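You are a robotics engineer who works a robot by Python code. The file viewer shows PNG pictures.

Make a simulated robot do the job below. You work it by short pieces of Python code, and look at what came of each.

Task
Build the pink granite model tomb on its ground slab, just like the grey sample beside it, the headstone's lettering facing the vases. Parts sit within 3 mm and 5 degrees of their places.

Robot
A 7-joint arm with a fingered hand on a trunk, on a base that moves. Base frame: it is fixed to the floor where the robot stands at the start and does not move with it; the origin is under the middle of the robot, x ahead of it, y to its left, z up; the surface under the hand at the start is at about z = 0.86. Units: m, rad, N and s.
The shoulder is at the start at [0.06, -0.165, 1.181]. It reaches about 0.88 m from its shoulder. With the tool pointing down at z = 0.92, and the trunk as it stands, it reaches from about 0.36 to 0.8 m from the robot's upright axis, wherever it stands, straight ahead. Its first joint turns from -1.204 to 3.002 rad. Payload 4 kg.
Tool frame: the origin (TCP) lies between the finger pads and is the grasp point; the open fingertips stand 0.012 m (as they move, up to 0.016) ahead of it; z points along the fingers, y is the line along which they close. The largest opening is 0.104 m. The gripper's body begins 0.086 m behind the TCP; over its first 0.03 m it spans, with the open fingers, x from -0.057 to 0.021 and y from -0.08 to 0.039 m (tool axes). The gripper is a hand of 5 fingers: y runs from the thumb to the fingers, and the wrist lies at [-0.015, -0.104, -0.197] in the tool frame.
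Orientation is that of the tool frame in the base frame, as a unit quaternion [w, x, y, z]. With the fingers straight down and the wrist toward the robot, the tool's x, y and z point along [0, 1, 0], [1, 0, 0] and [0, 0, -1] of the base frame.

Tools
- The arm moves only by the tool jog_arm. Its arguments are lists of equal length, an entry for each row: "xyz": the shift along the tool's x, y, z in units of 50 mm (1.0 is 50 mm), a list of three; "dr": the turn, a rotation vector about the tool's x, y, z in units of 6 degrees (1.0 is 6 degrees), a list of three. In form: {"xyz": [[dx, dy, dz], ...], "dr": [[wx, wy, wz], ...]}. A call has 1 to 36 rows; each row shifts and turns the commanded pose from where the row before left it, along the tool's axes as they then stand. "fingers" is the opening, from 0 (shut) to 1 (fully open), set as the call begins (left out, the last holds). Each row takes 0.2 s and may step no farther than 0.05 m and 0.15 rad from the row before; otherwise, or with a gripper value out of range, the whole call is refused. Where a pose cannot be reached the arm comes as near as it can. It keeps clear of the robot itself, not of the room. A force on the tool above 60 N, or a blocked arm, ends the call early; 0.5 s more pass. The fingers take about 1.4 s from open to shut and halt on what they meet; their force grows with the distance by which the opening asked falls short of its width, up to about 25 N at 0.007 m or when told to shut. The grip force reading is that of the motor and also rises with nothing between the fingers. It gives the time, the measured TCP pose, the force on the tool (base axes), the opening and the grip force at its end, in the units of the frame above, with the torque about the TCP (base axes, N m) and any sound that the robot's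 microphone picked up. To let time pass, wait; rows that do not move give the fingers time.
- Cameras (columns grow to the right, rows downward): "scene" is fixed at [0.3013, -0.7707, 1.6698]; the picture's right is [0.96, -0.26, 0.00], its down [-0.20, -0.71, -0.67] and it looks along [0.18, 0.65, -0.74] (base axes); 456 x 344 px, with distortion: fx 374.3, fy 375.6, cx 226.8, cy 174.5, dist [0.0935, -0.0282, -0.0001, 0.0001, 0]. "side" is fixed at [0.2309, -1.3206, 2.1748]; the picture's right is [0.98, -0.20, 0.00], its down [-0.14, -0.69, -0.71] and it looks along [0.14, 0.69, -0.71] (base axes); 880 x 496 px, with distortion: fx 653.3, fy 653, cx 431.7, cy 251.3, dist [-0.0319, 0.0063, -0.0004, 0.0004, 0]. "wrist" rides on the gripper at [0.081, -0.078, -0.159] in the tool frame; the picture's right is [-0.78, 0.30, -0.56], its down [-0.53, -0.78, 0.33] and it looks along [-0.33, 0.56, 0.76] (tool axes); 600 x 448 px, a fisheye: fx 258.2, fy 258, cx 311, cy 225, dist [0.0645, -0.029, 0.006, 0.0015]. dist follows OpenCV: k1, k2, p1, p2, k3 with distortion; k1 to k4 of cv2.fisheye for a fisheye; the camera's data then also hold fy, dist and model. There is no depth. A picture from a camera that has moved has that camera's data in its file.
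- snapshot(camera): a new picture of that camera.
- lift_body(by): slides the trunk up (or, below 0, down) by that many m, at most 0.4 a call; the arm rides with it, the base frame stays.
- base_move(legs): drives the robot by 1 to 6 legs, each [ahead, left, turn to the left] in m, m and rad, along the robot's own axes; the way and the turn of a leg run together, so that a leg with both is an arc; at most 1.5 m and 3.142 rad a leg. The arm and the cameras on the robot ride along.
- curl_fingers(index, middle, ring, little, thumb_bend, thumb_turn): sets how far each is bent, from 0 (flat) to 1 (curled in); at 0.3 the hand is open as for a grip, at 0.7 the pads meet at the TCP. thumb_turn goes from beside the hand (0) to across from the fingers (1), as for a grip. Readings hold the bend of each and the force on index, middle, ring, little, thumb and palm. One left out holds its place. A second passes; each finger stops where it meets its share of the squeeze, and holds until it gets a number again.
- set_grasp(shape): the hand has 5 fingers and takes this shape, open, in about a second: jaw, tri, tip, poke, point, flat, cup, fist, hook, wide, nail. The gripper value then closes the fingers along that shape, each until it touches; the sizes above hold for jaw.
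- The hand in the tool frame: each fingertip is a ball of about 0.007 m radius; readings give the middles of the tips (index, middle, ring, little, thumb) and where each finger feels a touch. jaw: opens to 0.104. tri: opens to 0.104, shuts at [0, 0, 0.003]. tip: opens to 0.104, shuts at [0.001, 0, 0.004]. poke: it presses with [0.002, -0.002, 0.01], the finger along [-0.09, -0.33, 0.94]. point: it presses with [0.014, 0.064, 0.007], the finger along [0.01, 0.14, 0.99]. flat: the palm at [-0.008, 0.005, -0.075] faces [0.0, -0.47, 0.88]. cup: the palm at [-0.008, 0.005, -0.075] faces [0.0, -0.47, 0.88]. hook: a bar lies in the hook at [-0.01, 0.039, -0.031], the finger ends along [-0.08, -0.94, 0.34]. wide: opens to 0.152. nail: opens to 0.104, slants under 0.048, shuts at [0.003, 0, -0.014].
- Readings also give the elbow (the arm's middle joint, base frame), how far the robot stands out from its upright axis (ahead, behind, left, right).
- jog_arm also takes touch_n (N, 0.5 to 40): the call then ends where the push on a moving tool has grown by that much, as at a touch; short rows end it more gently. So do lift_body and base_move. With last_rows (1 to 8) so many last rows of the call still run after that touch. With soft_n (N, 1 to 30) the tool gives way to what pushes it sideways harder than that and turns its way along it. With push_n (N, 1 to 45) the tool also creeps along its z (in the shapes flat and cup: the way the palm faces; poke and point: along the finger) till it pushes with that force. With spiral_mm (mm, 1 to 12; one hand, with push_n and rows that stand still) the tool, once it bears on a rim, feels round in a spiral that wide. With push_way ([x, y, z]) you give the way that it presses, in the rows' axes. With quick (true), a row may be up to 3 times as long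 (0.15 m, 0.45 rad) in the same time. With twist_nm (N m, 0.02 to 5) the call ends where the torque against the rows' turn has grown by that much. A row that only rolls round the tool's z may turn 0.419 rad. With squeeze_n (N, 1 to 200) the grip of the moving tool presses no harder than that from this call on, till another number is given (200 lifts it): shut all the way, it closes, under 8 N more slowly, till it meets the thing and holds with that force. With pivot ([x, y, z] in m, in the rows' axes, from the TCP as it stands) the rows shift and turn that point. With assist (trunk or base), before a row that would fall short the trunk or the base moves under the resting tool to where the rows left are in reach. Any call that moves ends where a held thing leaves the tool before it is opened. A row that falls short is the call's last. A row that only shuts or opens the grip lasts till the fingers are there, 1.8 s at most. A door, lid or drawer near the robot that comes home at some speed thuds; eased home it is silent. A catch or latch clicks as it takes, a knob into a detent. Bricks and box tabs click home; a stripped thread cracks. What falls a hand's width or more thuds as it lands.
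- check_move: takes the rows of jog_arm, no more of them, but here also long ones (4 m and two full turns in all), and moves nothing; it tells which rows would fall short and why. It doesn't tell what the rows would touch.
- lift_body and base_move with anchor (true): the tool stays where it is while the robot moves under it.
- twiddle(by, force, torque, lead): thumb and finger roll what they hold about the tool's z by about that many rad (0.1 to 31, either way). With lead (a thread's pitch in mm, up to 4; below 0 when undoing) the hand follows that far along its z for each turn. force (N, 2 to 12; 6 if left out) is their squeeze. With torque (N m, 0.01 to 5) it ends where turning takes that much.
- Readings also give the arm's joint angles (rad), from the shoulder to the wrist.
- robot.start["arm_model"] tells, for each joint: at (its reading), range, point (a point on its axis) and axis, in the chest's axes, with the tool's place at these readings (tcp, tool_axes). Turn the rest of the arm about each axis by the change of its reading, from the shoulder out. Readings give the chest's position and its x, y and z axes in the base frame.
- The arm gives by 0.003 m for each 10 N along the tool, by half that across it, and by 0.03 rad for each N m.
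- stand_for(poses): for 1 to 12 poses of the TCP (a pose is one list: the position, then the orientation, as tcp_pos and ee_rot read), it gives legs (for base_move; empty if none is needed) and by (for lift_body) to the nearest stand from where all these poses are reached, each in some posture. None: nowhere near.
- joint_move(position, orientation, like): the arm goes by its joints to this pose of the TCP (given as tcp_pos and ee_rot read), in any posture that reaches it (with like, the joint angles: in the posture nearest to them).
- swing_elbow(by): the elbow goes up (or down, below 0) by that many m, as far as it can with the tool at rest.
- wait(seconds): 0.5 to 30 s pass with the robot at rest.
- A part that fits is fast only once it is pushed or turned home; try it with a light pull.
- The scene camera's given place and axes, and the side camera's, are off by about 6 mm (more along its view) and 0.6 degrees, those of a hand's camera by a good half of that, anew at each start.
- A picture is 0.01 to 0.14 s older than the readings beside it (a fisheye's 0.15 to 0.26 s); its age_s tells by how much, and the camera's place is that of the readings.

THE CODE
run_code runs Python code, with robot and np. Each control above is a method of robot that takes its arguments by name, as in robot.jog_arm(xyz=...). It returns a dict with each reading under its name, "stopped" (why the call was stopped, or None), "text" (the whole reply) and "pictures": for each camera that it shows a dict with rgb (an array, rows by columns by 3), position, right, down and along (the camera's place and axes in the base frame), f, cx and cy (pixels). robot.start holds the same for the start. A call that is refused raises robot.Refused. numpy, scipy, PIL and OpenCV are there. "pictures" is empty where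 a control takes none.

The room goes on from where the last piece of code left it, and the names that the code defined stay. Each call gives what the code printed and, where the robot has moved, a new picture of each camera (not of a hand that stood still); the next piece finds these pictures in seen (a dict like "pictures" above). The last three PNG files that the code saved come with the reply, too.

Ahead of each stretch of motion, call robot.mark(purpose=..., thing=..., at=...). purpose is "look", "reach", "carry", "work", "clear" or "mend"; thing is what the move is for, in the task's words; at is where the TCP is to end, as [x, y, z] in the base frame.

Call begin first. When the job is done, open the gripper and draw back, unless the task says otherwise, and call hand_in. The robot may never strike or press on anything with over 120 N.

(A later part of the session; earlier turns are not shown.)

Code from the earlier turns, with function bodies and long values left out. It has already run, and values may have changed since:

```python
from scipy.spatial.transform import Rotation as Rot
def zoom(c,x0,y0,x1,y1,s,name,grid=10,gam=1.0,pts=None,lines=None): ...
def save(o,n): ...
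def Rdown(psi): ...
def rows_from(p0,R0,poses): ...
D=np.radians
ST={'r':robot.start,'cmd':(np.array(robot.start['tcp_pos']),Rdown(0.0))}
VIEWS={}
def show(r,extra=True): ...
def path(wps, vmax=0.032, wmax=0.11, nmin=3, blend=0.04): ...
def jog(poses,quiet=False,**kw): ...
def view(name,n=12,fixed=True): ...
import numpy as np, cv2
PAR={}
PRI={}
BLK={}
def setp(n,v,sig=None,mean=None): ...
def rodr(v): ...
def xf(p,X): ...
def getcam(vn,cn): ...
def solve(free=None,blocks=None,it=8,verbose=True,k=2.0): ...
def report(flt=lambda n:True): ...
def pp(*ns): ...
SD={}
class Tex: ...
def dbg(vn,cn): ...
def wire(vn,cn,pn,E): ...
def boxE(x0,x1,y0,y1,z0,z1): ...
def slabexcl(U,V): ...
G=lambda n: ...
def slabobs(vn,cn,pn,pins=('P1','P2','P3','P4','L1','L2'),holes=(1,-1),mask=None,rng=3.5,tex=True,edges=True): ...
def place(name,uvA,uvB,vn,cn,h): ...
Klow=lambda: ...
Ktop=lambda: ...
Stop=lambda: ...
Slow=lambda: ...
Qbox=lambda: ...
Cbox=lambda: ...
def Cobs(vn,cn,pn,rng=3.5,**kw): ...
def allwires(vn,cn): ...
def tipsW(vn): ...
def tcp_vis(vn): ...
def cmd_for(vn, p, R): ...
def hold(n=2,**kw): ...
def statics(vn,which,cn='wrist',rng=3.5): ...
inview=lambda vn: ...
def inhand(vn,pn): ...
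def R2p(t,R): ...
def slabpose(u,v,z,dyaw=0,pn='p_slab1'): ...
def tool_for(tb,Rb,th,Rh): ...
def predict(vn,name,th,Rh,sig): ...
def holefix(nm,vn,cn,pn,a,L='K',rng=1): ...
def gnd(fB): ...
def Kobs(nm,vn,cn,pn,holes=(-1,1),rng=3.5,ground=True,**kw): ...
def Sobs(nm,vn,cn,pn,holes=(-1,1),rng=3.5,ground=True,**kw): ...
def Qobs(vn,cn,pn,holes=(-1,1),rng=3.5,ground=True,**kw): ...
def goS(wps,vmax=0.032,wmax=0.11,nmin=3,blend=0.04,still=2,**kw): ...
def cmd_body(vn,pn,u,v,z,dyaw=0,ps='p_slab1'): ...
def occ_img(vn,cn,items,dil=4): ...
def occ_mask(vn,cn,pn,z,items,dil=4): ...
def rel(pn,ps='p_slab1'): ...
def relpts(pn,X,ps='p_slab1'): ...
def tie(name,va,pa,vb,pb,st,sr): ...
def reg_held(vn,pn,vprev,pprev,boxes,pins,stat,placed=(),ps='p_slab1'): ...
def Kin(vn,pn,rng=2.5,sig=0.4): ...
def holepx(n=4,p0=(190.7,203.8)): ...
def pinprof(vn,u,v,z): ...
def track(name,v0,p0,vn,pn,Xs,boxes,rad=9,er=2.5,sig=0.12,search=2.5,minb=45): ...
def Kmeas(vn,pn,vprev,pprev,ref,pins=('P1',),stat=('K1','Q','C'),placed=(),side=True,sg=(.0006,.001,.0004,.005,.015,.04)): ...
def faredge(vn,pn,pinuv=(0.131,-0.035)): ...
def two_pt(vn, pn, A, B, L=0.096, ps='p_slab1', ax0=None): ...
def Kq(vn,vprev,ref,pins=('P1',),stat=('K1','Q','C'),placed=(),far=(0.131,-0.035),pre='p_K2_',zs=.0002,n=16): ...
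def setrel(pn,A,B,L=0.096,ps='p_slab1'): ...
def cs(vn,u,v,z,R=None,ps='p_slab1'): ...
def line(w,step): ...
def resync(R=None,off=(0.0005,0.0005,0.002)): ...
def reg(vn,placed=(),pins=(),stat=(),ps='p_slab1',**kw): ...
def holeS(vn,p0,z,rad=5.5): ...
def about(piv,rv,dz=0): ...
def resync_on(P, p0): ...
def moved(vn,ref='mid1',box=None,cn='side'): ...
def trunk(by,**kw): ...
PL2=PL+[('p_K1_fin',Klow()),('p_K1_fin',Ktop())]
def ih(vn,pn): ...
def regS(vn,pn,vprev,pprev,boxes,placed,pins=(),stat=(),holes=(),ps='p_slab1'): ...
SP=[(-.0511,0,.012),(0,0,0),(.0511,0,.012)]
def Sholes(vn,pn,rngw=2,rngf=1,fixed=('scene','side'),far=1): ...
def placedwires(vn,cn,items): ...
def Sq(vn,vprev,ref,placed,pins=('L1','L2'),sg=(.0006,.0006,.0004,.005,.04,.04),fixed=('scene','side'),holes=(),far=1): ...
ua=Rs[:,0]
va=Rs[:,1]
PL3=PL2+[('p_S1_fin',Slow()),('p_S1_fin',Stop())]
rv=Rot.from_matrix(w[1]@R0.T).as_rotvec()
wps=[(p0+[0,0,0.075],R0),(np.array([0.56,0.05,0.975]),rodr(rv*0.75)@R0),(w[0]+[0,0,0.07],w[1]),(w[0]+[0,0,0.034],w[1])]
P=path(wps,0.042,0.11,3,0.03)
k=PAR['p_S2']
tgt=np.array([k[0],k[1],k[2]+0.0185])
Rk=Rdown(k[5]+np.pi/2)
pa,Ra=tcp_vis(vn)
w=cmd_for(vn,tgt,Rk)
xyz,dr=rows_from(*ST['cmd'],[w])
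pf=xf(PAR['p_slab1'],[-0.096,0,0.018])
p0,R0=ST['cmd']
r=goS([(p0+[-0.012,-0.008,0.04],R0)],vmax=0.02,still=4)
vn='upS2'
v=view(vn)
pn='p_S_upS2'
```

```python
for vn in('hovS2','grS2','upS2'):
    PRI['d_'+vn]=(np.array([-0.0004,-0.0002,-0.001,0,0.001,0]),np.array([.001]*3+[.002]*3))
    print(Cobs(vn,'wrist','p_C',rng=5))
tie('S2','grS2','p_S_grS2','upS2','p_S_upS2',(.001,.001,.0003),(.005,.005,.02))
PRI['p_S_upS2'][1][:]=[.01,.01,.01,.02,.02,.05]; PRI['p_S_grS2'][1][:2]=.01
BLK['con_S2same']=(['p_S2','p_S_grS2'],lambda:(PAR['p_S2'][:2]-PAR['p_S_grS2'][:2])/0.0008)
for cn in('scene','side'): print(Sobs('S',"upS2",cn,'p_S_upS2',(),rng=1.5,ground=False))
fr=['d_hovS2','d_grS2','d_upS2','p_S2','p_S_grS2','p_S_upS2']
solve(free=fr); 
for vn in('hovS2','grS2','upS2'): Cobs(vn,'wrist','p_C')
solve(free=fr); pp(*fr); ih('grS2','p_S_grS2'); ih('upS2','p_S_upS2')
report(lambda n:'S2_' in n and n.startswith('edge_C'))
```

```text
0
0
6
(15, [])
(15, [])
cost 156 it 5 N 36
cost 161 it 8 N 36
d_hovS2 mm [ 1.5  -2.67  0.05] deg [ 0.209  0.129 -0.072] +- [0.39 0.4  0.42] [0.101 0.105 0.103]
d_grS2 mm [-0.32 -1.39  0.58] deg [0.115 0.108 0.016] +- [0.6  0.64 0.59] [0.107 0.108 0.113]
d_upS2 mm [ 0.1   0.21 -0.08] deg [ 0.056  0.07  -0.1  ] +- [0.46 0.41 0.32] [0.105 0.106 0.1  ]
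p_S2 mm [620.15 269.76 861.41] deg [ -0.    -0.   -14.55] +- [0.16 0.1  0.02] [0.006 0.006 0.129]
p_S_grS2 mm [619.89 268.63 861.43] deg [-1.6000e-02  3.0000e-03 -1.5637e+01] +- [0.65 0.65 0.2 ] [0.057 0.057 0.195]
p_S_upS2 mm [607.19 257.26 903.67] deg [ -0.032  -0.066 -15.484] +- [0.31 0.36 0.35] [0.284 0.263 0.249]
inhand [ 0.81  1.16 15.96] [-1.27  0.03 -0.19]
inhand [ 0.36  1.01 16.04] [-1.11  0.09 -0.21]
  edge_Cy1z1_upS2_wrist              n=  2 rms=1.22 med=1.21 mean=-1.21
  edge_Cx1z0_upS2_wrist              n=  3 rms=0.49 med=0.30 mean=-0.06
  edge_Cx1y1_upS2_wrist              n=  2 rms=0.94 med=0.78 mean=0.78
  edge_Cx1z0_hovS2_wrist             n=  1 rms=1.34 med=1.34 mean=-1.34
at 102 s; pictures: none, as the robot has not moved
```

```python
vn='upS2';pn='p_S_upS2'
p0,R0=ST['cmd']
w2=cmd_body(vn,pn,-0.097,0,0.055,D(-90)); w3=cmd_body(vn,pn,-0.097,0,0.030,D(-90))
rv=Rot.from_matrix(w2[1]@R0.T).as_rotvec()
wps=[(np.array([0.55,0.15,0.95]),rodr(rv*0.12)@R0),(np.array([0.46,-0.15,0.955]),rodr(rv*0.62)@R0),w2,w3]
P=path(wps,0.04,0.11,3,0.025); xyz,dr=rows_from(*ST['cmd'],P); t=robot.check_move(xyz=xyz,dr=dr)['text']; print(len(P),t[:300])
if t.startswith('every'):
    r=jog(P+[P[-1]]*5)
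    Sq('ovS2','upS2','upS2',PL3,pins=('P2',)[:0],holes=(1,),sg=(.0006,.0006,.001,.005,.01,.03))
    vn='ovS2';pn='p_S_'+vn;v=VIEWS[vn]
    save(np.hstack([zoom(v['side'],400,310,450,370,12,None,lines=placedwires(vn,'side',[(pn,Slow()),(pn,Stop())])),zoom(v['scene'],200,230,250,290,12,None,lines=placedwires(vn,'scene',[(pn,Slow()),(pn,Stop())]))]),'b.png')
```

```text
19 every row is in reach
fingertips at the last pose, as now bent (base frame): [[0.424, -0.349, 0.92], [0.421, -0.366, 0.92], [0.401, -0.379, 0.989], [0.398, -0.391, 0.994], [0.395, -0.353, 0.921]]
t 107.2 stopped None tcp [0.4087, -0.3549, 0.924] psi -9.24 zaxis [-0.0018 -0.0041 -1.    ] | err mm [ 0.3 -1.6  0.2] deg [-0.   -0.03  0.16]
  F [0.7, 0.4, -0.9] T [0.0, -0.03, -0.02] w 0.0148 gf 18.2 ff [7.5, 7.1, 0.1, 0.1, 14.6, 0.0]
   mean force: [-0.03, 0.35, -1.06]
   fingertips: [[0.0084, 0.0146, 0.0036], [-0.0086, 0.0134, 0.0032], [-0.0252, -0.0045, -0.067], [-0.0367, -0.005, -0.0711], [0.0, -0.0138, 0.0026]]
   touch: [[0.0084, 0.0084, 0.0036], [-0.0084, 0.0091, 0.0033], -, -, [-0.0004, -0.0087, 0.0022]]
   joint angles: [1.415, 1.723, -1.646, 2.295, 0.906, -0.953, 0.958]
   elbow: [0.0282, -0.5012, 1.1856]
   joints allow a turn about the tool's z of: [2.094, -3.84]
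   chest position: [0.0024, -0.0048, 1.1805]
ovS2 cam in tool [ 0.0819 -0.0788 -0.1601]
(36, 57, 0)
d_ovS2 mm [-1.45  0.86 -0.79] deg [-0.195  0.154  0.006] +- [0.26 0.17 0.1 ] [0.032 0.053 0.03 ]
tcp in slab [-99.5   2.7  47.4] tcp-cmd [-1.94  0.42  0.76]
[[252.57, 231.09], [228.08, 272.92], [421.77, 347.61]] {'hole_Sh-1_wrist': [-0.1, 0.8], 'hole_Sh1_scene': [-1.1, 0.2], 'hole_Sh1_side': [-2.3, -0.7], 'trk_S0_wrist': [0.5, -0.2], 'trk_S1_wrist': [0.1, -0.9], 'trk_S2_wrist': [-0.1, -0.6], 'trk_S3_wrist': [-0.1, -2.3]}
FIT [[-98.45, 53.88, 43.25], [-97.65, 2.87, 30.92], [-96.86, -48.3, 42.59]] [ 2.000e-02  3.700e-01 -8.911e+01] [0.28 0.44 0.29]
inhand [ 0.19  1.9  16.47] [-0.11  0.64 -0.13]
at 107 s; pictures: scene, wrist, side, a.png, b.png
```

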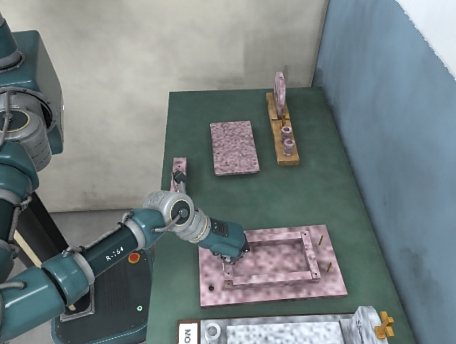

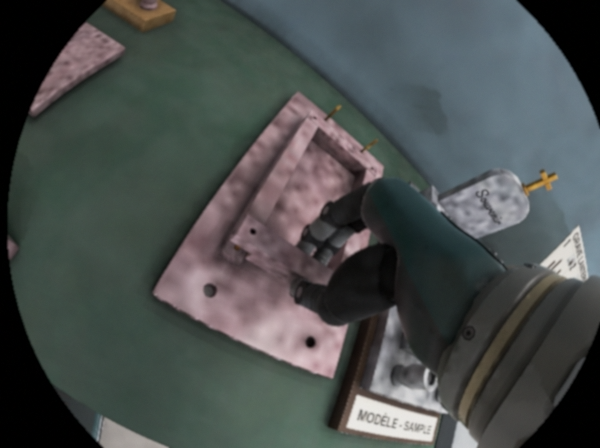

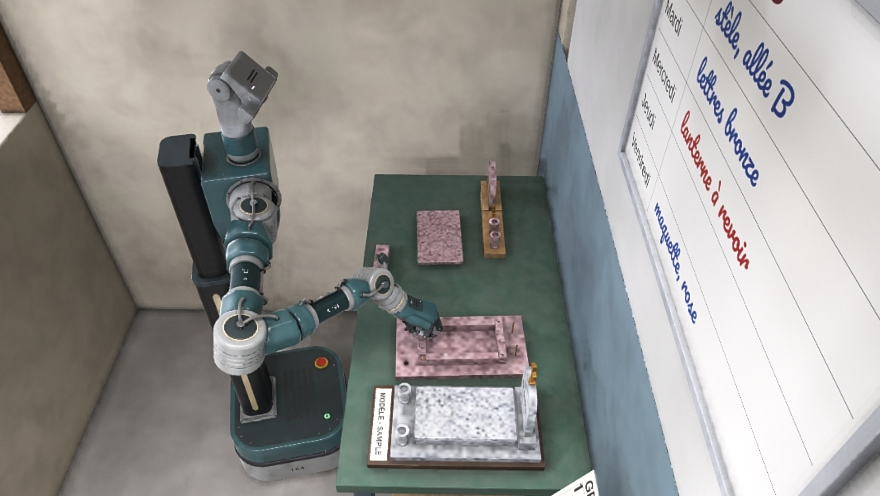

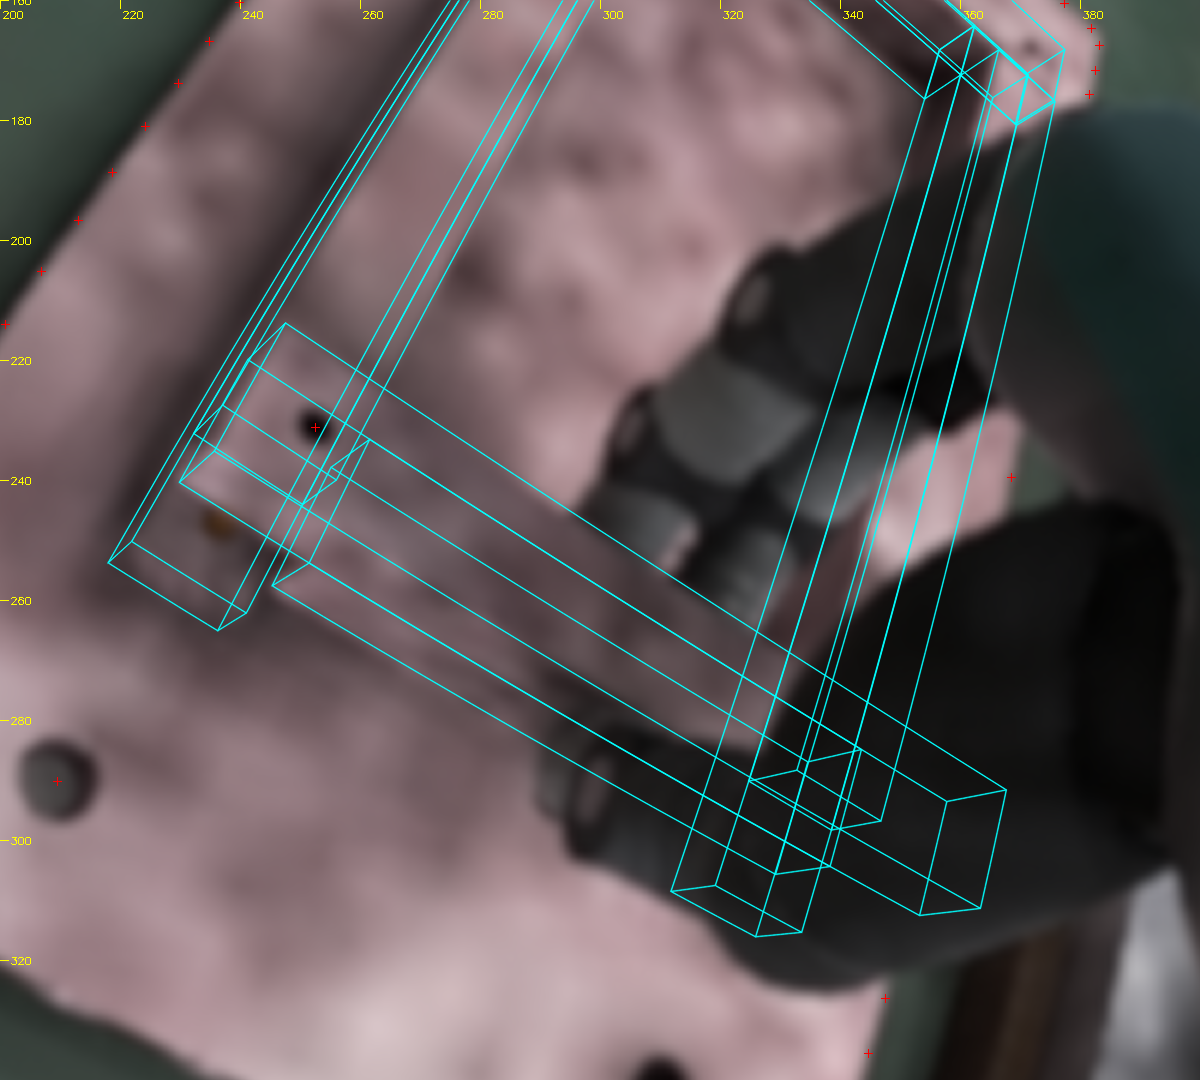

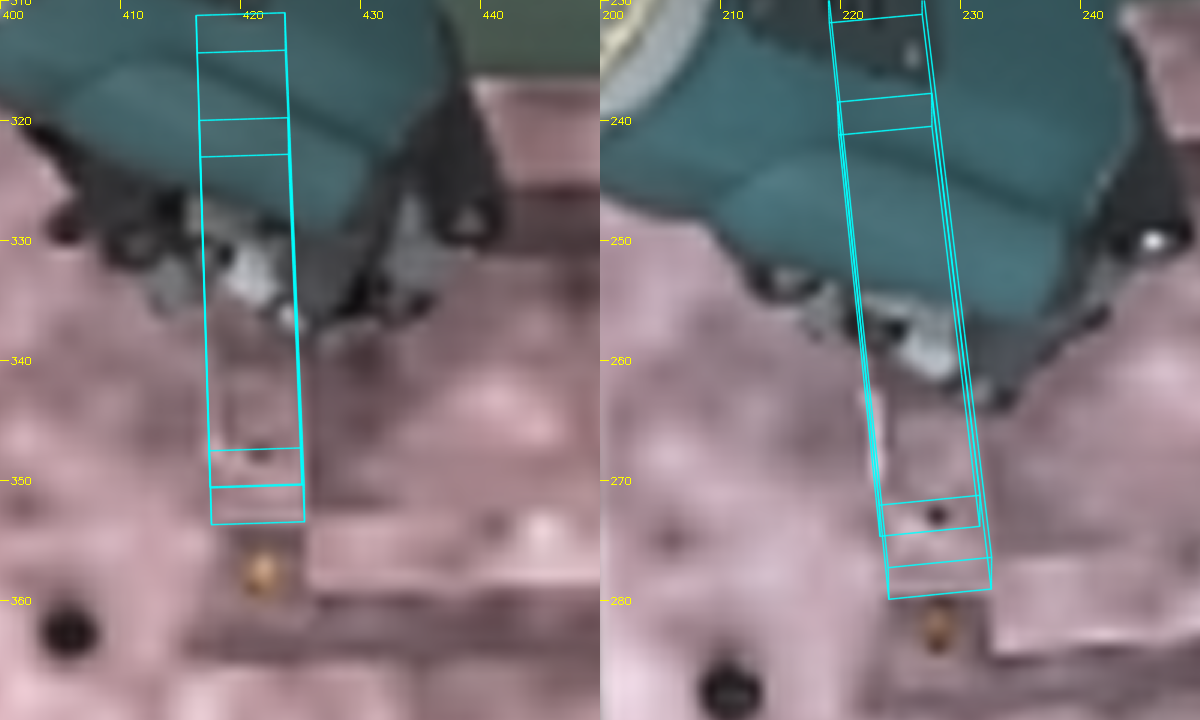

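```python
vn='ovS2';pn='p_S_'+vn
for k in [k for k in BLK if inview(vn)(k) and k.startswith('trk')]: BLK.pop(k)
solve(free=[pn],blocks=inview(vn)); print((relpts(pn,SP)*1000).round(2).tolist()); ih(vn,pn)
def Scmd(vn,u,v,z,tilt,dyaw=0):
    tb,Rb=slabpose(u/1000,v/1000,z/1000,D(-90+dyaw)); Rb=rodr(ua*D(tilt))@Rb
    return cmd_for(vn,*tool_for(tb,Rb,*inhand(vn,'p_S_'+vn)))
r=goS([Scmd(vn,-97.2,0.2,27,-1.0),Scmd(vn,-96.8,0.0,16,-1.5)],vmax=0.005,wmax=0.02,blend=0.002,still=5)
def Sq2(vn,vprev,placed,holes=(1,),sg=(.0008,.0006,.0005,.005,.01,.03)):
    if vn not in VIEWS: view(vn,16)
    pn='p_S_'+vn
    regS(vn,pn,vprev,'p_S_'+vprev,[Slow,Stop],placed,holes=holes)
    PRI[pn]=(PAR[pn].copy(),np.array(sg))
    for itr in range(2):
        o=Sholes(vn,pn,4 if itr==0 else 2,1.2); solve(free=[pn],blocks=inview(vn),verbose=False)
    print(o,{n.replace('_'+vn,''):b[1]().round(1).tolist() for n,b in BLK.items() if inview(vn)(n) and n.startswith(('hole_','trk'))})
    print('FIT',(relpts(pn,SP)*1000).round(2).tolist(),np.degrees(rel(pn)[3:]).round(2),np.degrees(SD[pn][3:]).round(2)); ih(vn,pn)
    zoom(VIEWS[vn]['wrist'],200,180,360,320,7,'a.png',grid=20,pts=dbg(vn,'wrist'),lines=placedwires(vn,'wrist',list(placed)+[(pn,Slow()),(pn,Stop())])+wire(vn,'wrist','p_slab1',[((-.096,.0511,.012),(-.096,.0511,.022))]))
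Sq2('ovS2b','ovS2',PL3)
```

```text
cost 7 it 6 N 6
[[-98.38, 53.9, 43.24], [-97.38, 2.87, 30.95], [-96.38, -48.28, 42.65]]
inhand [ 0.19  2.17 16.44] [ 0.12  0.59 -0.11]
t 109.4 stopped None tcp [0.4096, -0.3584, 0.9085] psi -10.39 zaxis [-0.012  -0.0387 -0.9992] | err mm [ 1.  -2.7 -0.3] deg [-0.19  0.23  0.13]
  F [0.0, -0.4, -2.1] T [0.0, 0.0, 0.0] w 0.0148 gf 19.0 ff [7.5, 7.1, 0.1, 0.1, 14.6, 0.0]
   mean force: [-0.13, -0.26, -1.48]
   fingertips: [[0.0084, 0.0146, 0.0036], [-0.0086, 0.0134, 0.0032], [-0.0252, -0.0045, -0.067], [-0.0367, -0.005, -0.0711], [0.0, -0.0138, 0.0026]]
   touch: [[0.0079, 0.0089, 0.0029], [-0.0087, 0.0085, 0.0028], -, -, [0.0002, -0.0084, 0.0022]]
   joint angles: [1.388, 1.689, -1.67, 2.286, 0.82, -0.972, 1.026]
   elbow: [0.0394, -0.5061, 1.1826]
   joints allow a turn about the tool's z of: [1.92, -3.84]
   chest position: [0.0024, -0.0048, 1.1807]
ovS2b cam in tool [ 0.0829 -0.0784 -0.16  ]
(35, 59, 0)
d_ovS2b mm [-1.67 -0.1  -0.98] deg [-0.086  0.227 -0.074] +- [0.23 0.15 0.08] [0.029 0.05  0.027]
tcp in slab [-96.9   1.1  32.2] tcp-cmd [0.18 0.74 0.52]
[[252.82, 230.96], [228.62, 276.94], [422.17, 351.98]] {'hole_V1_wrist': [-0.3, 0.2], 'hole_Sh-1_wrist': [0.3, 0.2], 'hole_Sh1_scene': [0.4, -0.9], 'hole_Sh1_side': [-0.5, -1.6]}
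FIT [[-94.32, 51.95, 25.89], [-94.81, 0.59, 15.06], [-95.24, -50.22, 28.23]] [ -0.12  -1.31 -90.52] [0.28 0.46 0.26]
inhand [ 0.19  2.17 17.14] [-0.28  1.04 -0.09]
at 109 s; pictures: scene, wrist, side, a.png
```

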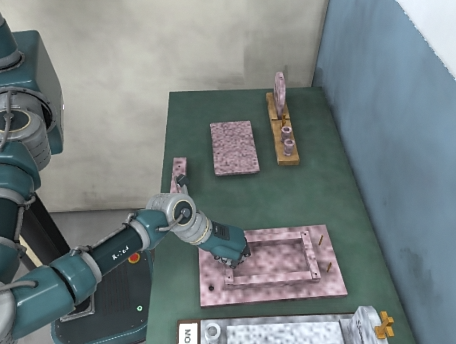

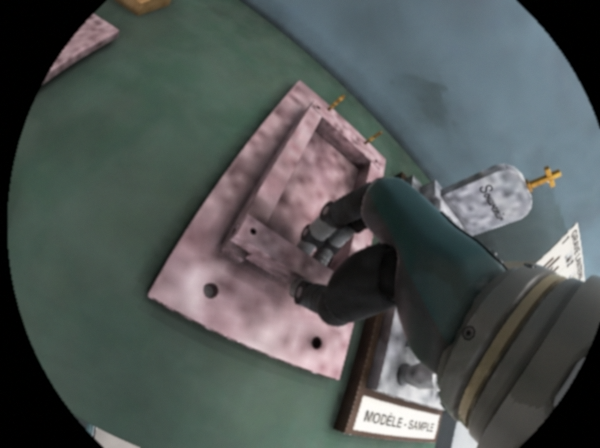

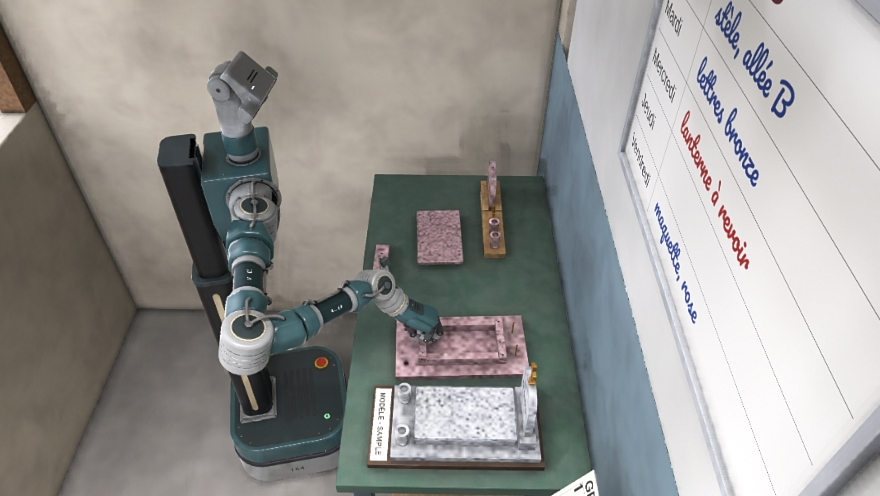

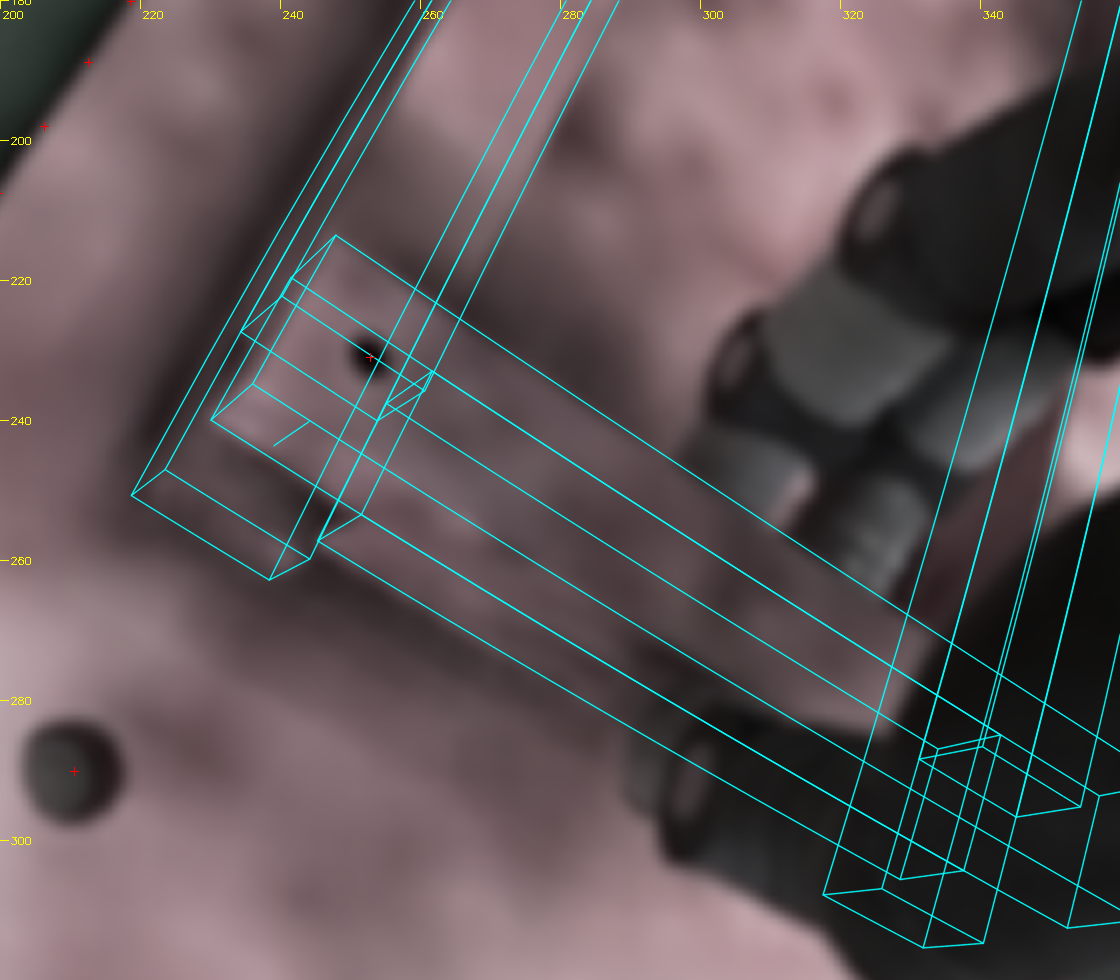

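```python
vn='ovS2b'; p0=ST['cmd']
P=[Scmd(vn,-96.0,0.2,15.4,-1.4,-0.2),Scmd(vn,-96.8,0.0,15.2,-1.4),Scmd(vn,-96.8,0.0,14.0,-1.4),Scmd(vn,-96.7,0.0,12.7,-1.4),Scmd(vn,-96.6,0.3,11.7,-1.4),Scmd(vn,-96.5,0.7,10.8,-1.2),Scmd(vn,-96.3,0.7,9.5,-0.8),Scmd(vn,-96.1,0.6,7.5,-0.4),Scmd(vn,-96,0.4,5,0),Scmd(vn,-96,0.4,2.5,0),Scmd(vn,-96,0.4,0.5,0),Scmd(vn,-96,0.4,-1,0)]
r=jog(P,touch_n=3)
ZOFF=-0.0005
if r['stopped']: resync_on(P[1:],P[0])
r=robot.wait(seconds=0.5); ST['r']=r; show(r,False)
Sq2('dnS2','ovS2b',PL3,sg=(.0008,.0008,.0005,.005,.04,.03))
```

```text
t 112.5 stopped stopped in row 12: the force on the tool changed by as much as was asked; the commanded pose now lies on the row's line, as far along as the tool got tcp [0.4087, -0.3582, 0.8939] psi -9.98 zaxis [-0.0071 -0.0164 -0.9998] | err mm [ 1.4 -2.2  1.2] deg [-0.17  0.3   0.02]
  F [-0.7, 0.5, 0.8] T [-0.02, -0.05, 0.02] w 0.0147 gf 17.8 ff [7.1, 8.2, 0.1, 0.0, 15.5, 0.0]
   fingertips: [[0.0087, 0.013, 0.0033], [-0.009, 0.0126, 0.0033], [-0.0252, -0.0045, -0.067], [-0.0367, -0.005, -0.0711], [0.0, -0.0138, 0.0026]]
   touch: [[0.0087, 0.0087, 0.0032], [-0.009, 0.0085, 0.0032], -, -, [0.0001, -0.0091, 0.0026]]
   joint angles: [1.36, 1.693, -1.693, 2.264, 0.798, -0.906, 1.035]
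   elbow: [0.039, -0.5064, 1.1821]
   joints allow a turn about the tool's z of: [2.094, -3.84]
   chest position: [0.0023, -0.0045, 1.1806]
   stopped in row 12: the force on the tool changed by as much as was asked; the commanded pose now lies on the row's line, as far along as the tool got
t 113.1 stopped None tcp [0.4087, -0.3582, 0.894] psi -9.98 zaxis [-0.0071 -0.0164 -0.9998] | err mm [ 1.4 -2.2 -0.4] deg [-0.17  0.3   0.02]
  F [-0.7, -0.2, -1.7] T [-0.05, 0.0, 0.0] w 0.0147 gf 18.5 ff [7.1, 8.1, 0.0, 0.1, 15.4, 0.1]
dnS2 cam in tool [ 0.0816 -0.0774 -0.1594]
(34, 58, 0)
d_dnS2 mm [-1.19  0.15 -1.98] deg [-0.097  0.114 -0.071] +- [0.22 0.14 0.09] [0.03  0.05  0.028]
tcp in slab [-97.8  -0.3  18. ] tcp-cmd [ 0.38 -0.1   0.73]
[[252.61, 231.5], [228.34, 280.96], [421.87, 356.05]] {'hole_V1_wrist': [-0.2, -0.1], 'hole_Sh-1_wrist': [0.1, 0.0], 'hole_Sh1_scene': [0.4, -0.7], 'hole_Sh1_side': [-0.3, 0.3]}
FIT [[-96.01, 50.67, 12.7], [-96.09, -0.43, 0.71], [-96.07, -51.53, 12.72]] [-2.300e-01 -1.000e-02 -9.003e+01] [0.28 0.84 0.35]
inhand [ 0.16  1.8  17.28] [-0.29  1.05 -0.11]
at 113 s; pictures: scene, wrist, side, a.png
```

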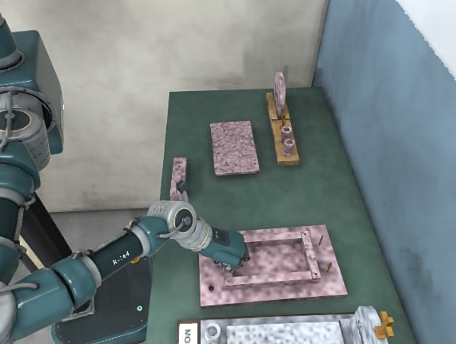

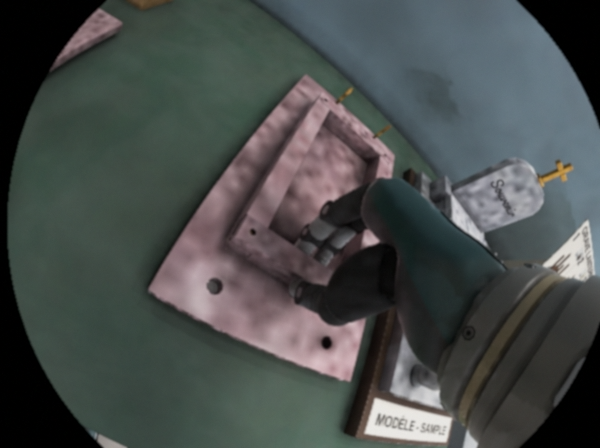

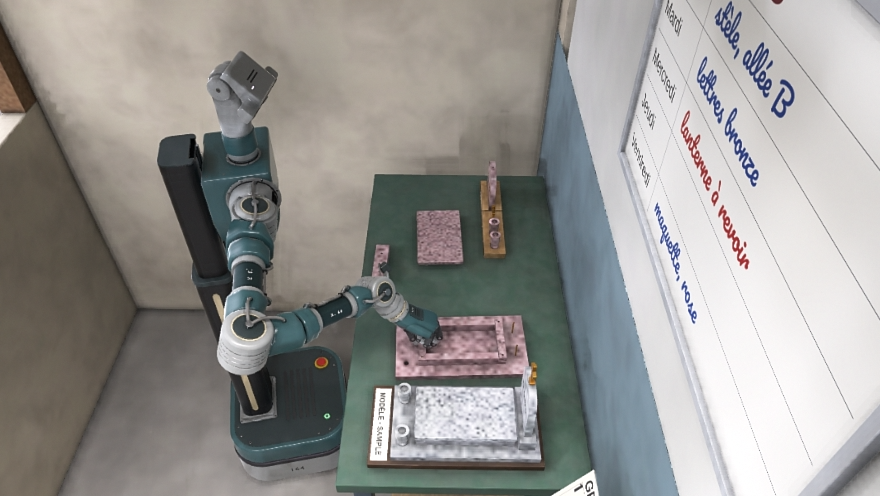

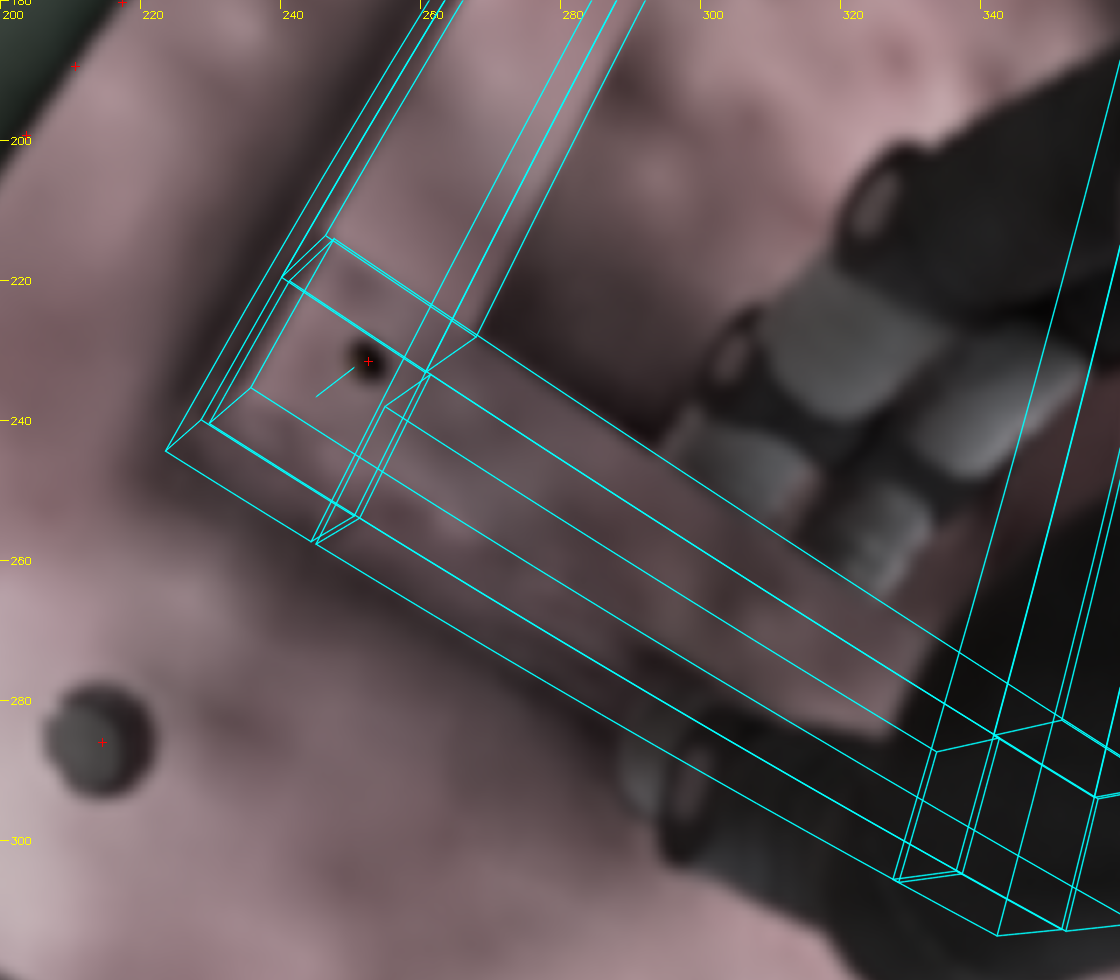

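```python
import inspect
v=VIEWS['dnS2']
zoom(v['wrist'],0,0,600,448,1.6,'a.png',grid=50)
zoom(v['scene'],0,0,456,344,2.2,'b.png',grid=50)
zoom(v['side'],300,100,700,400,2.6,'c.png',grid=50)
print({k:x for k,x in ST['r'].items() if k not in('pictures','text')})
```

```text
{'stopped': None, 'time_s': 113.1, 'tcp_pos': [0.4087, -0.3582, 0.894], 'ee_rot': [0.004, 0.766, 0.643, -0.008], 'contact_force': [-0.7, -0.2, -1.7], 'mean force': [0.08, 0.01, 0.19], 'torque': [-0.05, 0.0, 0.0], 'gripper_width': 0.0147, 'grip_force': 18.5, 'shape': 'tri', 'bend': [0.66, 0.66, 1.0, 1.0, 0.64, 1.0], 'finger forces': [7.1, 8.1, 0.0, 0.1, 15.4, 0.1], 'fingertips': [[0.0087, 0.013, 0.0033], [-0.009, 0.0126, 0.0033], [-0.0252, -0.0045, -0.067], [-0.0367, -0.005, -0.0711], [0.0, -0.0138, 0.0026]], 'touch': [[0.0089, 0.0089, 0.0029], [-0.0088, 0.009, 0.0028], None, None, [0.0, -0.0086, 0.0017]], 'joint angles': [1.36, 1.691, -1.693, 2.264, 0.798, -0.906, 1.037], 'elbow': [0.0378, -0.5063, 1.1864], 'trunk travel left (down, up)': [-0.676, 0.234], 'robot x, y, heading': [0.0005, 0.0021, 0.002], 'stands out': [0.461, 0.24, 0.24, 0.577], 'chest position': [0.0023, -0.0046, 1.1807], 'chest axes': [[1.0, -0.0001, -0.0009], [0.0001, 1.0, 0.0038], [0.0009, -0.0038, 1.0]]}
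at 113 s; pictures: a.png, b.png, c.png
```

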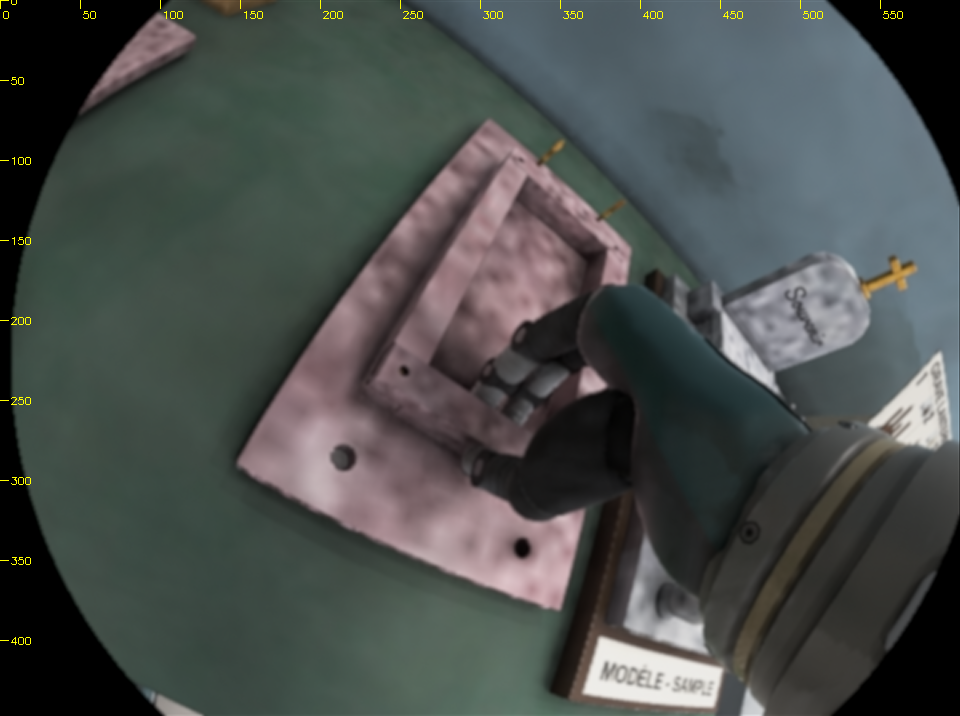

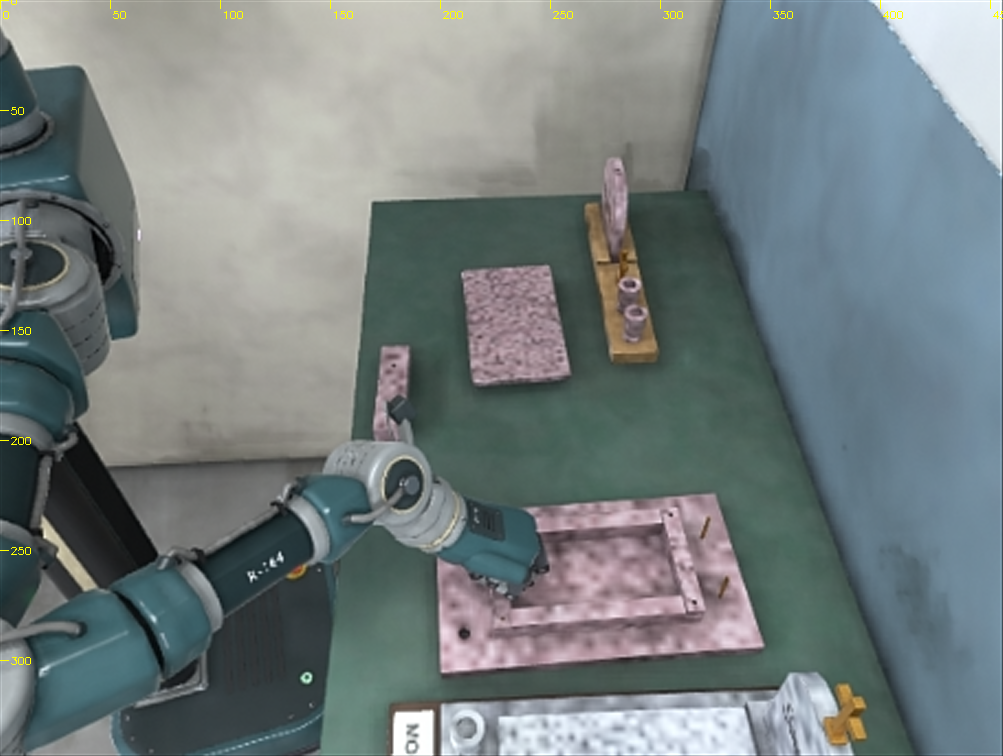

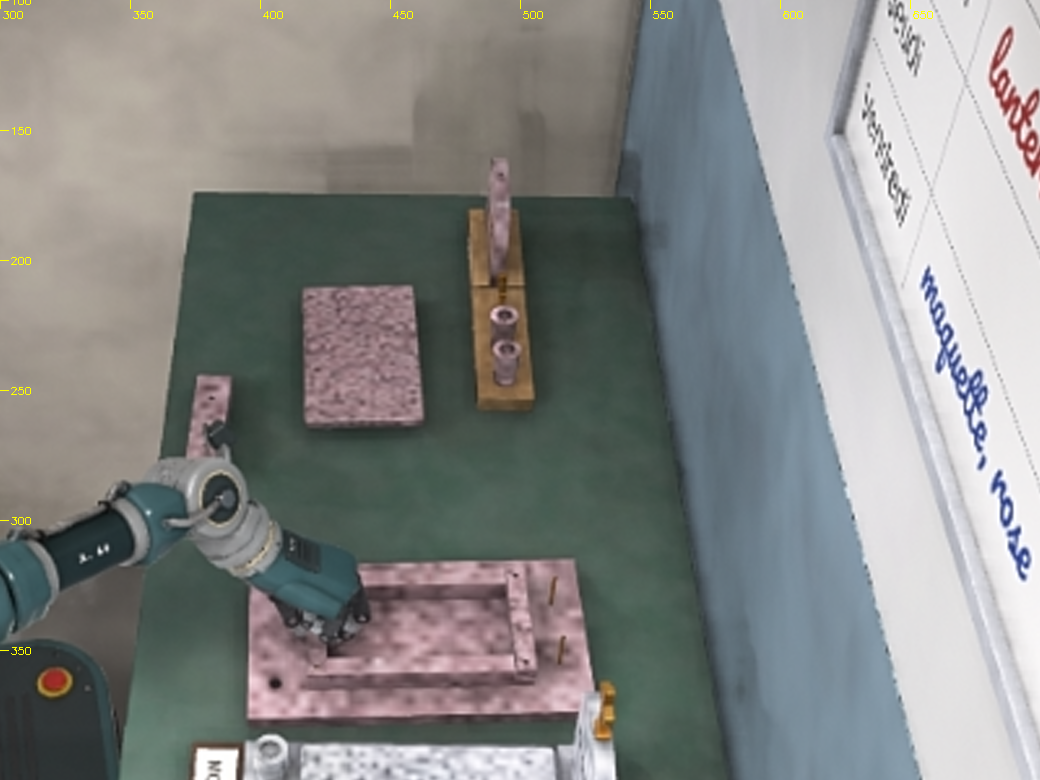

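```python
setrel('p_S2_fin',(-96,51.1,0),(-96,-51.1,0),L=0.0511)
PL4=PL3+[('p_S2_fin',PL3[4][1]),('p_S2_fin',PL3[5][1])]
print(PAR['p_Q'],G('Q'),PAR['p_C'],G('C'),G('slab'),PAR['p_slab1'])
pq=PAR['p_Q']; p0,R0=ST['cmd']
Rq=Rdown(pq[5]); ys=PAR['p_slab1'][5]; Rp=Rdown(ys+np.pi/2)
W=[(p0+[0,0,0.06],R0),(np.array([pq[0],pq[1],0.94]),Rq),(np.array([pq[0],pq[1],0.868]),Rq),(np.array([pq[0],pq[1],0.96]),Rq),(xf(PAR['p_slab1'],[0.131,0,0.08]),Rp),(xf(PAR['p_slab1'],[0.131,0,0.005]),Rp)]
xyz,dr=rows_from(p0,R0,W)
print(robot.check_move(xyz=xyz,dr=dr)['text'])
print(robot.start.keys())
```

```text
[ 3.49699703e-01 -6.47024426e-02  8.61391007e-01  1.05205676e-05
 -1.26964965e-05  1.32399202e+00] [0.06982062 0.01802513 0.02997222] [ 5.32666440e-01  1.93256756e-02  8.61400754e-01  1.90056847e-05
 -1.46570825e-05  1.39327960e+00] [0.10772577 0.06332946 0.01005307 0.0208163 ] [0.16004013 0.09044034 0.09596505 0.05112556 0.13101603 0.03515262
 0.13499515 0.0520549 ] [ 5.03918428e-01 -3.73346877e-01  8.77131723e-01 -2.94747688e-06
 -7.72917167e-05 -1.79855043e-01]
would fall short: row 6 (row 6: joint 4 at its end (1 is at the shoulder); short by 0.066 m and 0.0 rad; the last pose is in reach with the trunk moved by -0.1 m; with assist the robot looks for a place from which the rows are in reach)
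fingertips at the last pose, as now bent (base frame): [[0.627, -0.384, 0.879], [0.644, -0.387, 0.879], [0.657, -0.407, 0.948], [0.669, -0.41, 0.953], [0.631, -0.412, 0.88]]
dict_keys(['stopped', 'text', 'time_s', 'tcp_pos', 'ee_rot', 'contact_force', 'torque', 'gripper_width', 'grip_force', 'shape', 'bend', 'finger forces', 'fingertips', 'joint angles', 'elbow', 'trunk travel left (down, up)', 'robot x, y, heading', 'stands out', 'chest position', 'chest axes', 'pictures', 'arm_model'])
at 113 s; pictures: scene, wrist, side
```

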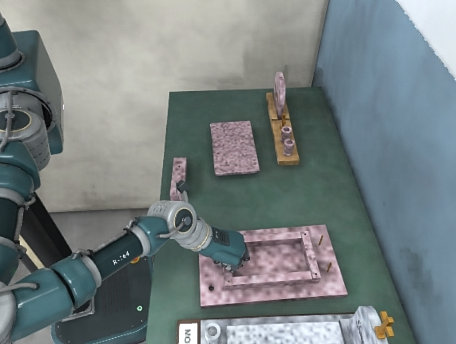

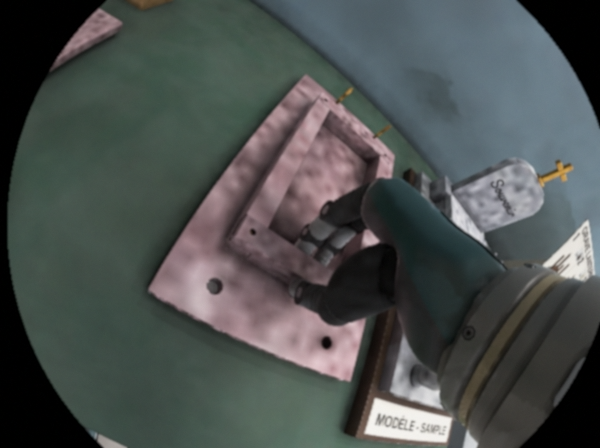

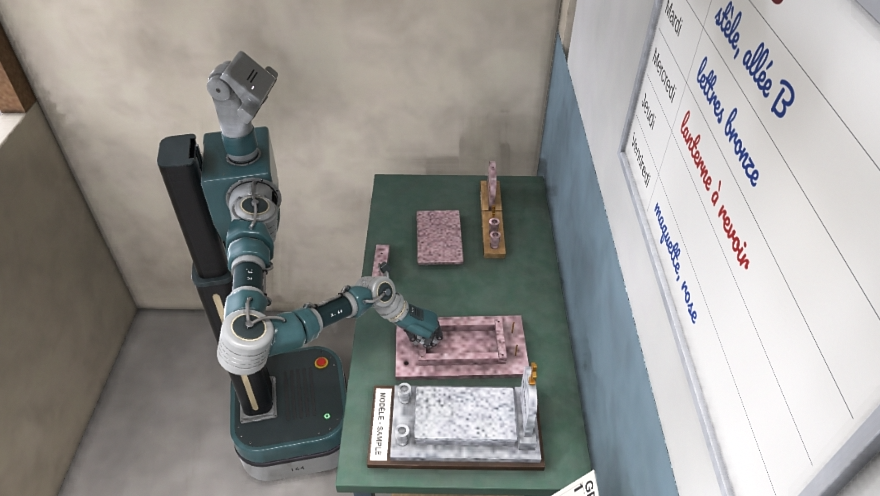

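```python
am=robot.start['arm_model']; print(am)
def chk(W,p0=None,R0=None):
    p0,R0=ST['cmd']; xyz,dr=rows_from(p0,R0,W)
    t=robot.check_move(xyz=xyz,dr=dr)['text']; return t.split('\nfingertips')[0]
for lean in (0,6,10,15):
    Ly=rodr([0,-lean*D,0])
    Rq=Rdown(pq[5])@Ly; Rp=Rdown(ys+np.pi/2)@Ly
    print(lean,'wrist off',(Rp@[-0.015,-0.104,-0.197]).round(3))
    W=[(p0+[0,0,0.06],R0),(np.array([pq[0],pq[1],0.94]),Rq),(np.array([pq[0],pq[1],0.868]),Rq),(np.array([pq[0],pq[1],0.96]),Rq),(xf(PAR['p_slab1'],[0.131,0,0.08]),Rp),(xf(PAR['p_slab1'],[0.131,0,0.005]),Rp)]
    print(chk(W))
Rq=Rdown(pq[5]-np.pi); Rp=Rdown(ys-np.pi/2)
W=[(p0+[0,0,0.06],R0),(np.array([pq[0],pq[1],0.94]),Rq),(np.array([pq[0],pq[1],0.868]),Rq),(np.array([pq[0],pq[1],0.96]),Rq),(xf(PAR['p_slab1'],[0.131,0,0.08]),Rp),(xf(PAR['p_slab1'],[0.131,0,0.005]),Rp)]
print(chk(W))
```

```text
{'at': [1.29242, 2.23873, -1.0376, 2.06123, 1.93854, -1.11614, -0.11292], 'range': [[-1.15192, 2.96706], [-0.40143, 2.56563], [-2.56563, 2.56563], [0.03491, 2.51327], [-2.86234, 2.86234], [-2.00713, 2.00713], [-3.00197, 3.00197]], 'point': [[0.0602, -0.0903, 0.0003], [0.0602, -0.1603, 0.0005], [-0.0005, -0.2403, 0.0182], [-0.1264, -0.4376, 0.0656], [-0.0294, -0.4667, 0.0907], [0.1832, -0.4884, 0.1315], [0.2163, -0.4888, 0.0875]], 'axis': [[0.0, -1.0, 0.004], [-0.275, -0.0039, -0.9614], [-0.5955, -0.7844, 0.1735], [-0.1468, 0.3186, 0.9365], [0.9772, -0.1, 0.1872], [-0.0903, -0.9941, -0.0598], [0.6018, -0.0066, -0.7987]], 'slides': [False, False, False, False, False, False, False], 'tcp': [0.2876, -0.4751, -0.0659], 'tool_axes': [[0.0003, 1.0, -0.008], [1.0, -0.0003, -0.0001], [-0.0001, -0.008, -1.0]]}
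Traceback (most recent call last):
  File "code70", line 6, in <module>
    Ly=rodr([0,-lean*D,0])
               ~~~~~^~
TypeError: unsupported operand type(s) for *: 'int' and 'numpy.ufunc'
at 113 s; pictures: none, as the robot has not moved
```

```python
for lean in (0,6,10,15):
    Ly=rodr([0,-D(lean),0])
    Rq=Rdown(pq[5])@Ly; Rp=Rdown(ys+np.pi/2)@Ly
    print(lean,'wrist off',(Rp@[-0.015,-0.104,-0.197]).round(3))
    W=[(p0+[0,0,0.06],R0),(np.array([pq[0],pq[1],0.94]),Rq),(np.array([pq[0],pq[1],0.868]),Rq),(np.array([pq[0],pq[1],0.96]),Rq),(xf(PAR['p_slab1'],[0.131,0,0.08]),Rp),(xf(PAR['p_slab1'],[0.131,0,0.005]),Rp)]
    print(chk(W))
Rq=Rdown(pq[5]-np.pi); Rp=Rdown(ys-np.pi/2)
W=[(p0+[0,0,0.06],R0),(np.array([pq[0],pq[1],0.94]),Rq),(np.array([pq[0],pq[1],0.868]),Rq),(np.array([pq[0],pq[1],0.96]),Rq),(xf(PAR['p_slab1'],[0.131,0,0.08]),Rp),(xf(PAR['p_slab1'],[0.131,0,0.005]),Rp)]
print(chk(W))
pts=np.array(am['point']);ax=np.array(am['axis'])
def fk(q):
    T=np.eye(4); out=[]
    for i in range(7):
        R=rodr(ax[i]/np.linalg.norm(ax[i])*(q[i]-am['at'][i])); M=np.eye(4);M[:3,:3]=R;M[:3,3]=pts[i]-R@pts[i]; out.append(T[:3,:3]@pts[i]+T[:3,3]); T=T@M
    return T[:3,:3]@am['tcp']+T[:3,3],T[:3,:3]@np.array(am['tool_axes']).T,np.array(out)
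for j4 in (0.035,0.2,0.4,0.6,0.8,1.0,2.51):
    q=np.array(am['at']);q[3]=j4; o=fk(q)[2]; print(j4,np.linalg.norm(o[5]-o[1]).round(3))
```

```text
0 wrist off [-0.004 -0.105  0.197]
would fall short: row 6 (row 6: joint 4 at its end (1 is at the shoulder); short by 0.066 m and 0.0 rad; the last pose is in reach with the trunk moved by -0.1 m; with assist the robot looks for a place from which the rows are in reach)
6 wrist off [-0.024 -0.101  0.197]
every row is in reach
10 wrist off [-0.038 -0.099  0.197]
every row is in reach
15 wrist off [-0.055 -0.096  0.194]
would fall short: row 2, 3, 4 (row 2: joint 4 at its end (1 is at the shoulder); short by 0.151 m and 0.75 rad; another posture of the arm reaches the last pose; with assist the robot looks for a place from which the rows are in reach)
would fall short: row 2, 3, 4, 5 (row 2: joint 6, 7 at its end (1 is at the shoulder); short by 0.082 m and 0.454 rad; another posture of the arm reaches the last pose; with assist the robot looks for a place from which the rows are in reach)
0.035 0.66
0.2 0.661
0.4 0.655
0.6 0.642
0.8 0.623
1.0 0.598
2.51 0.244
at 113 s; pictures: scene, wrist, side
```

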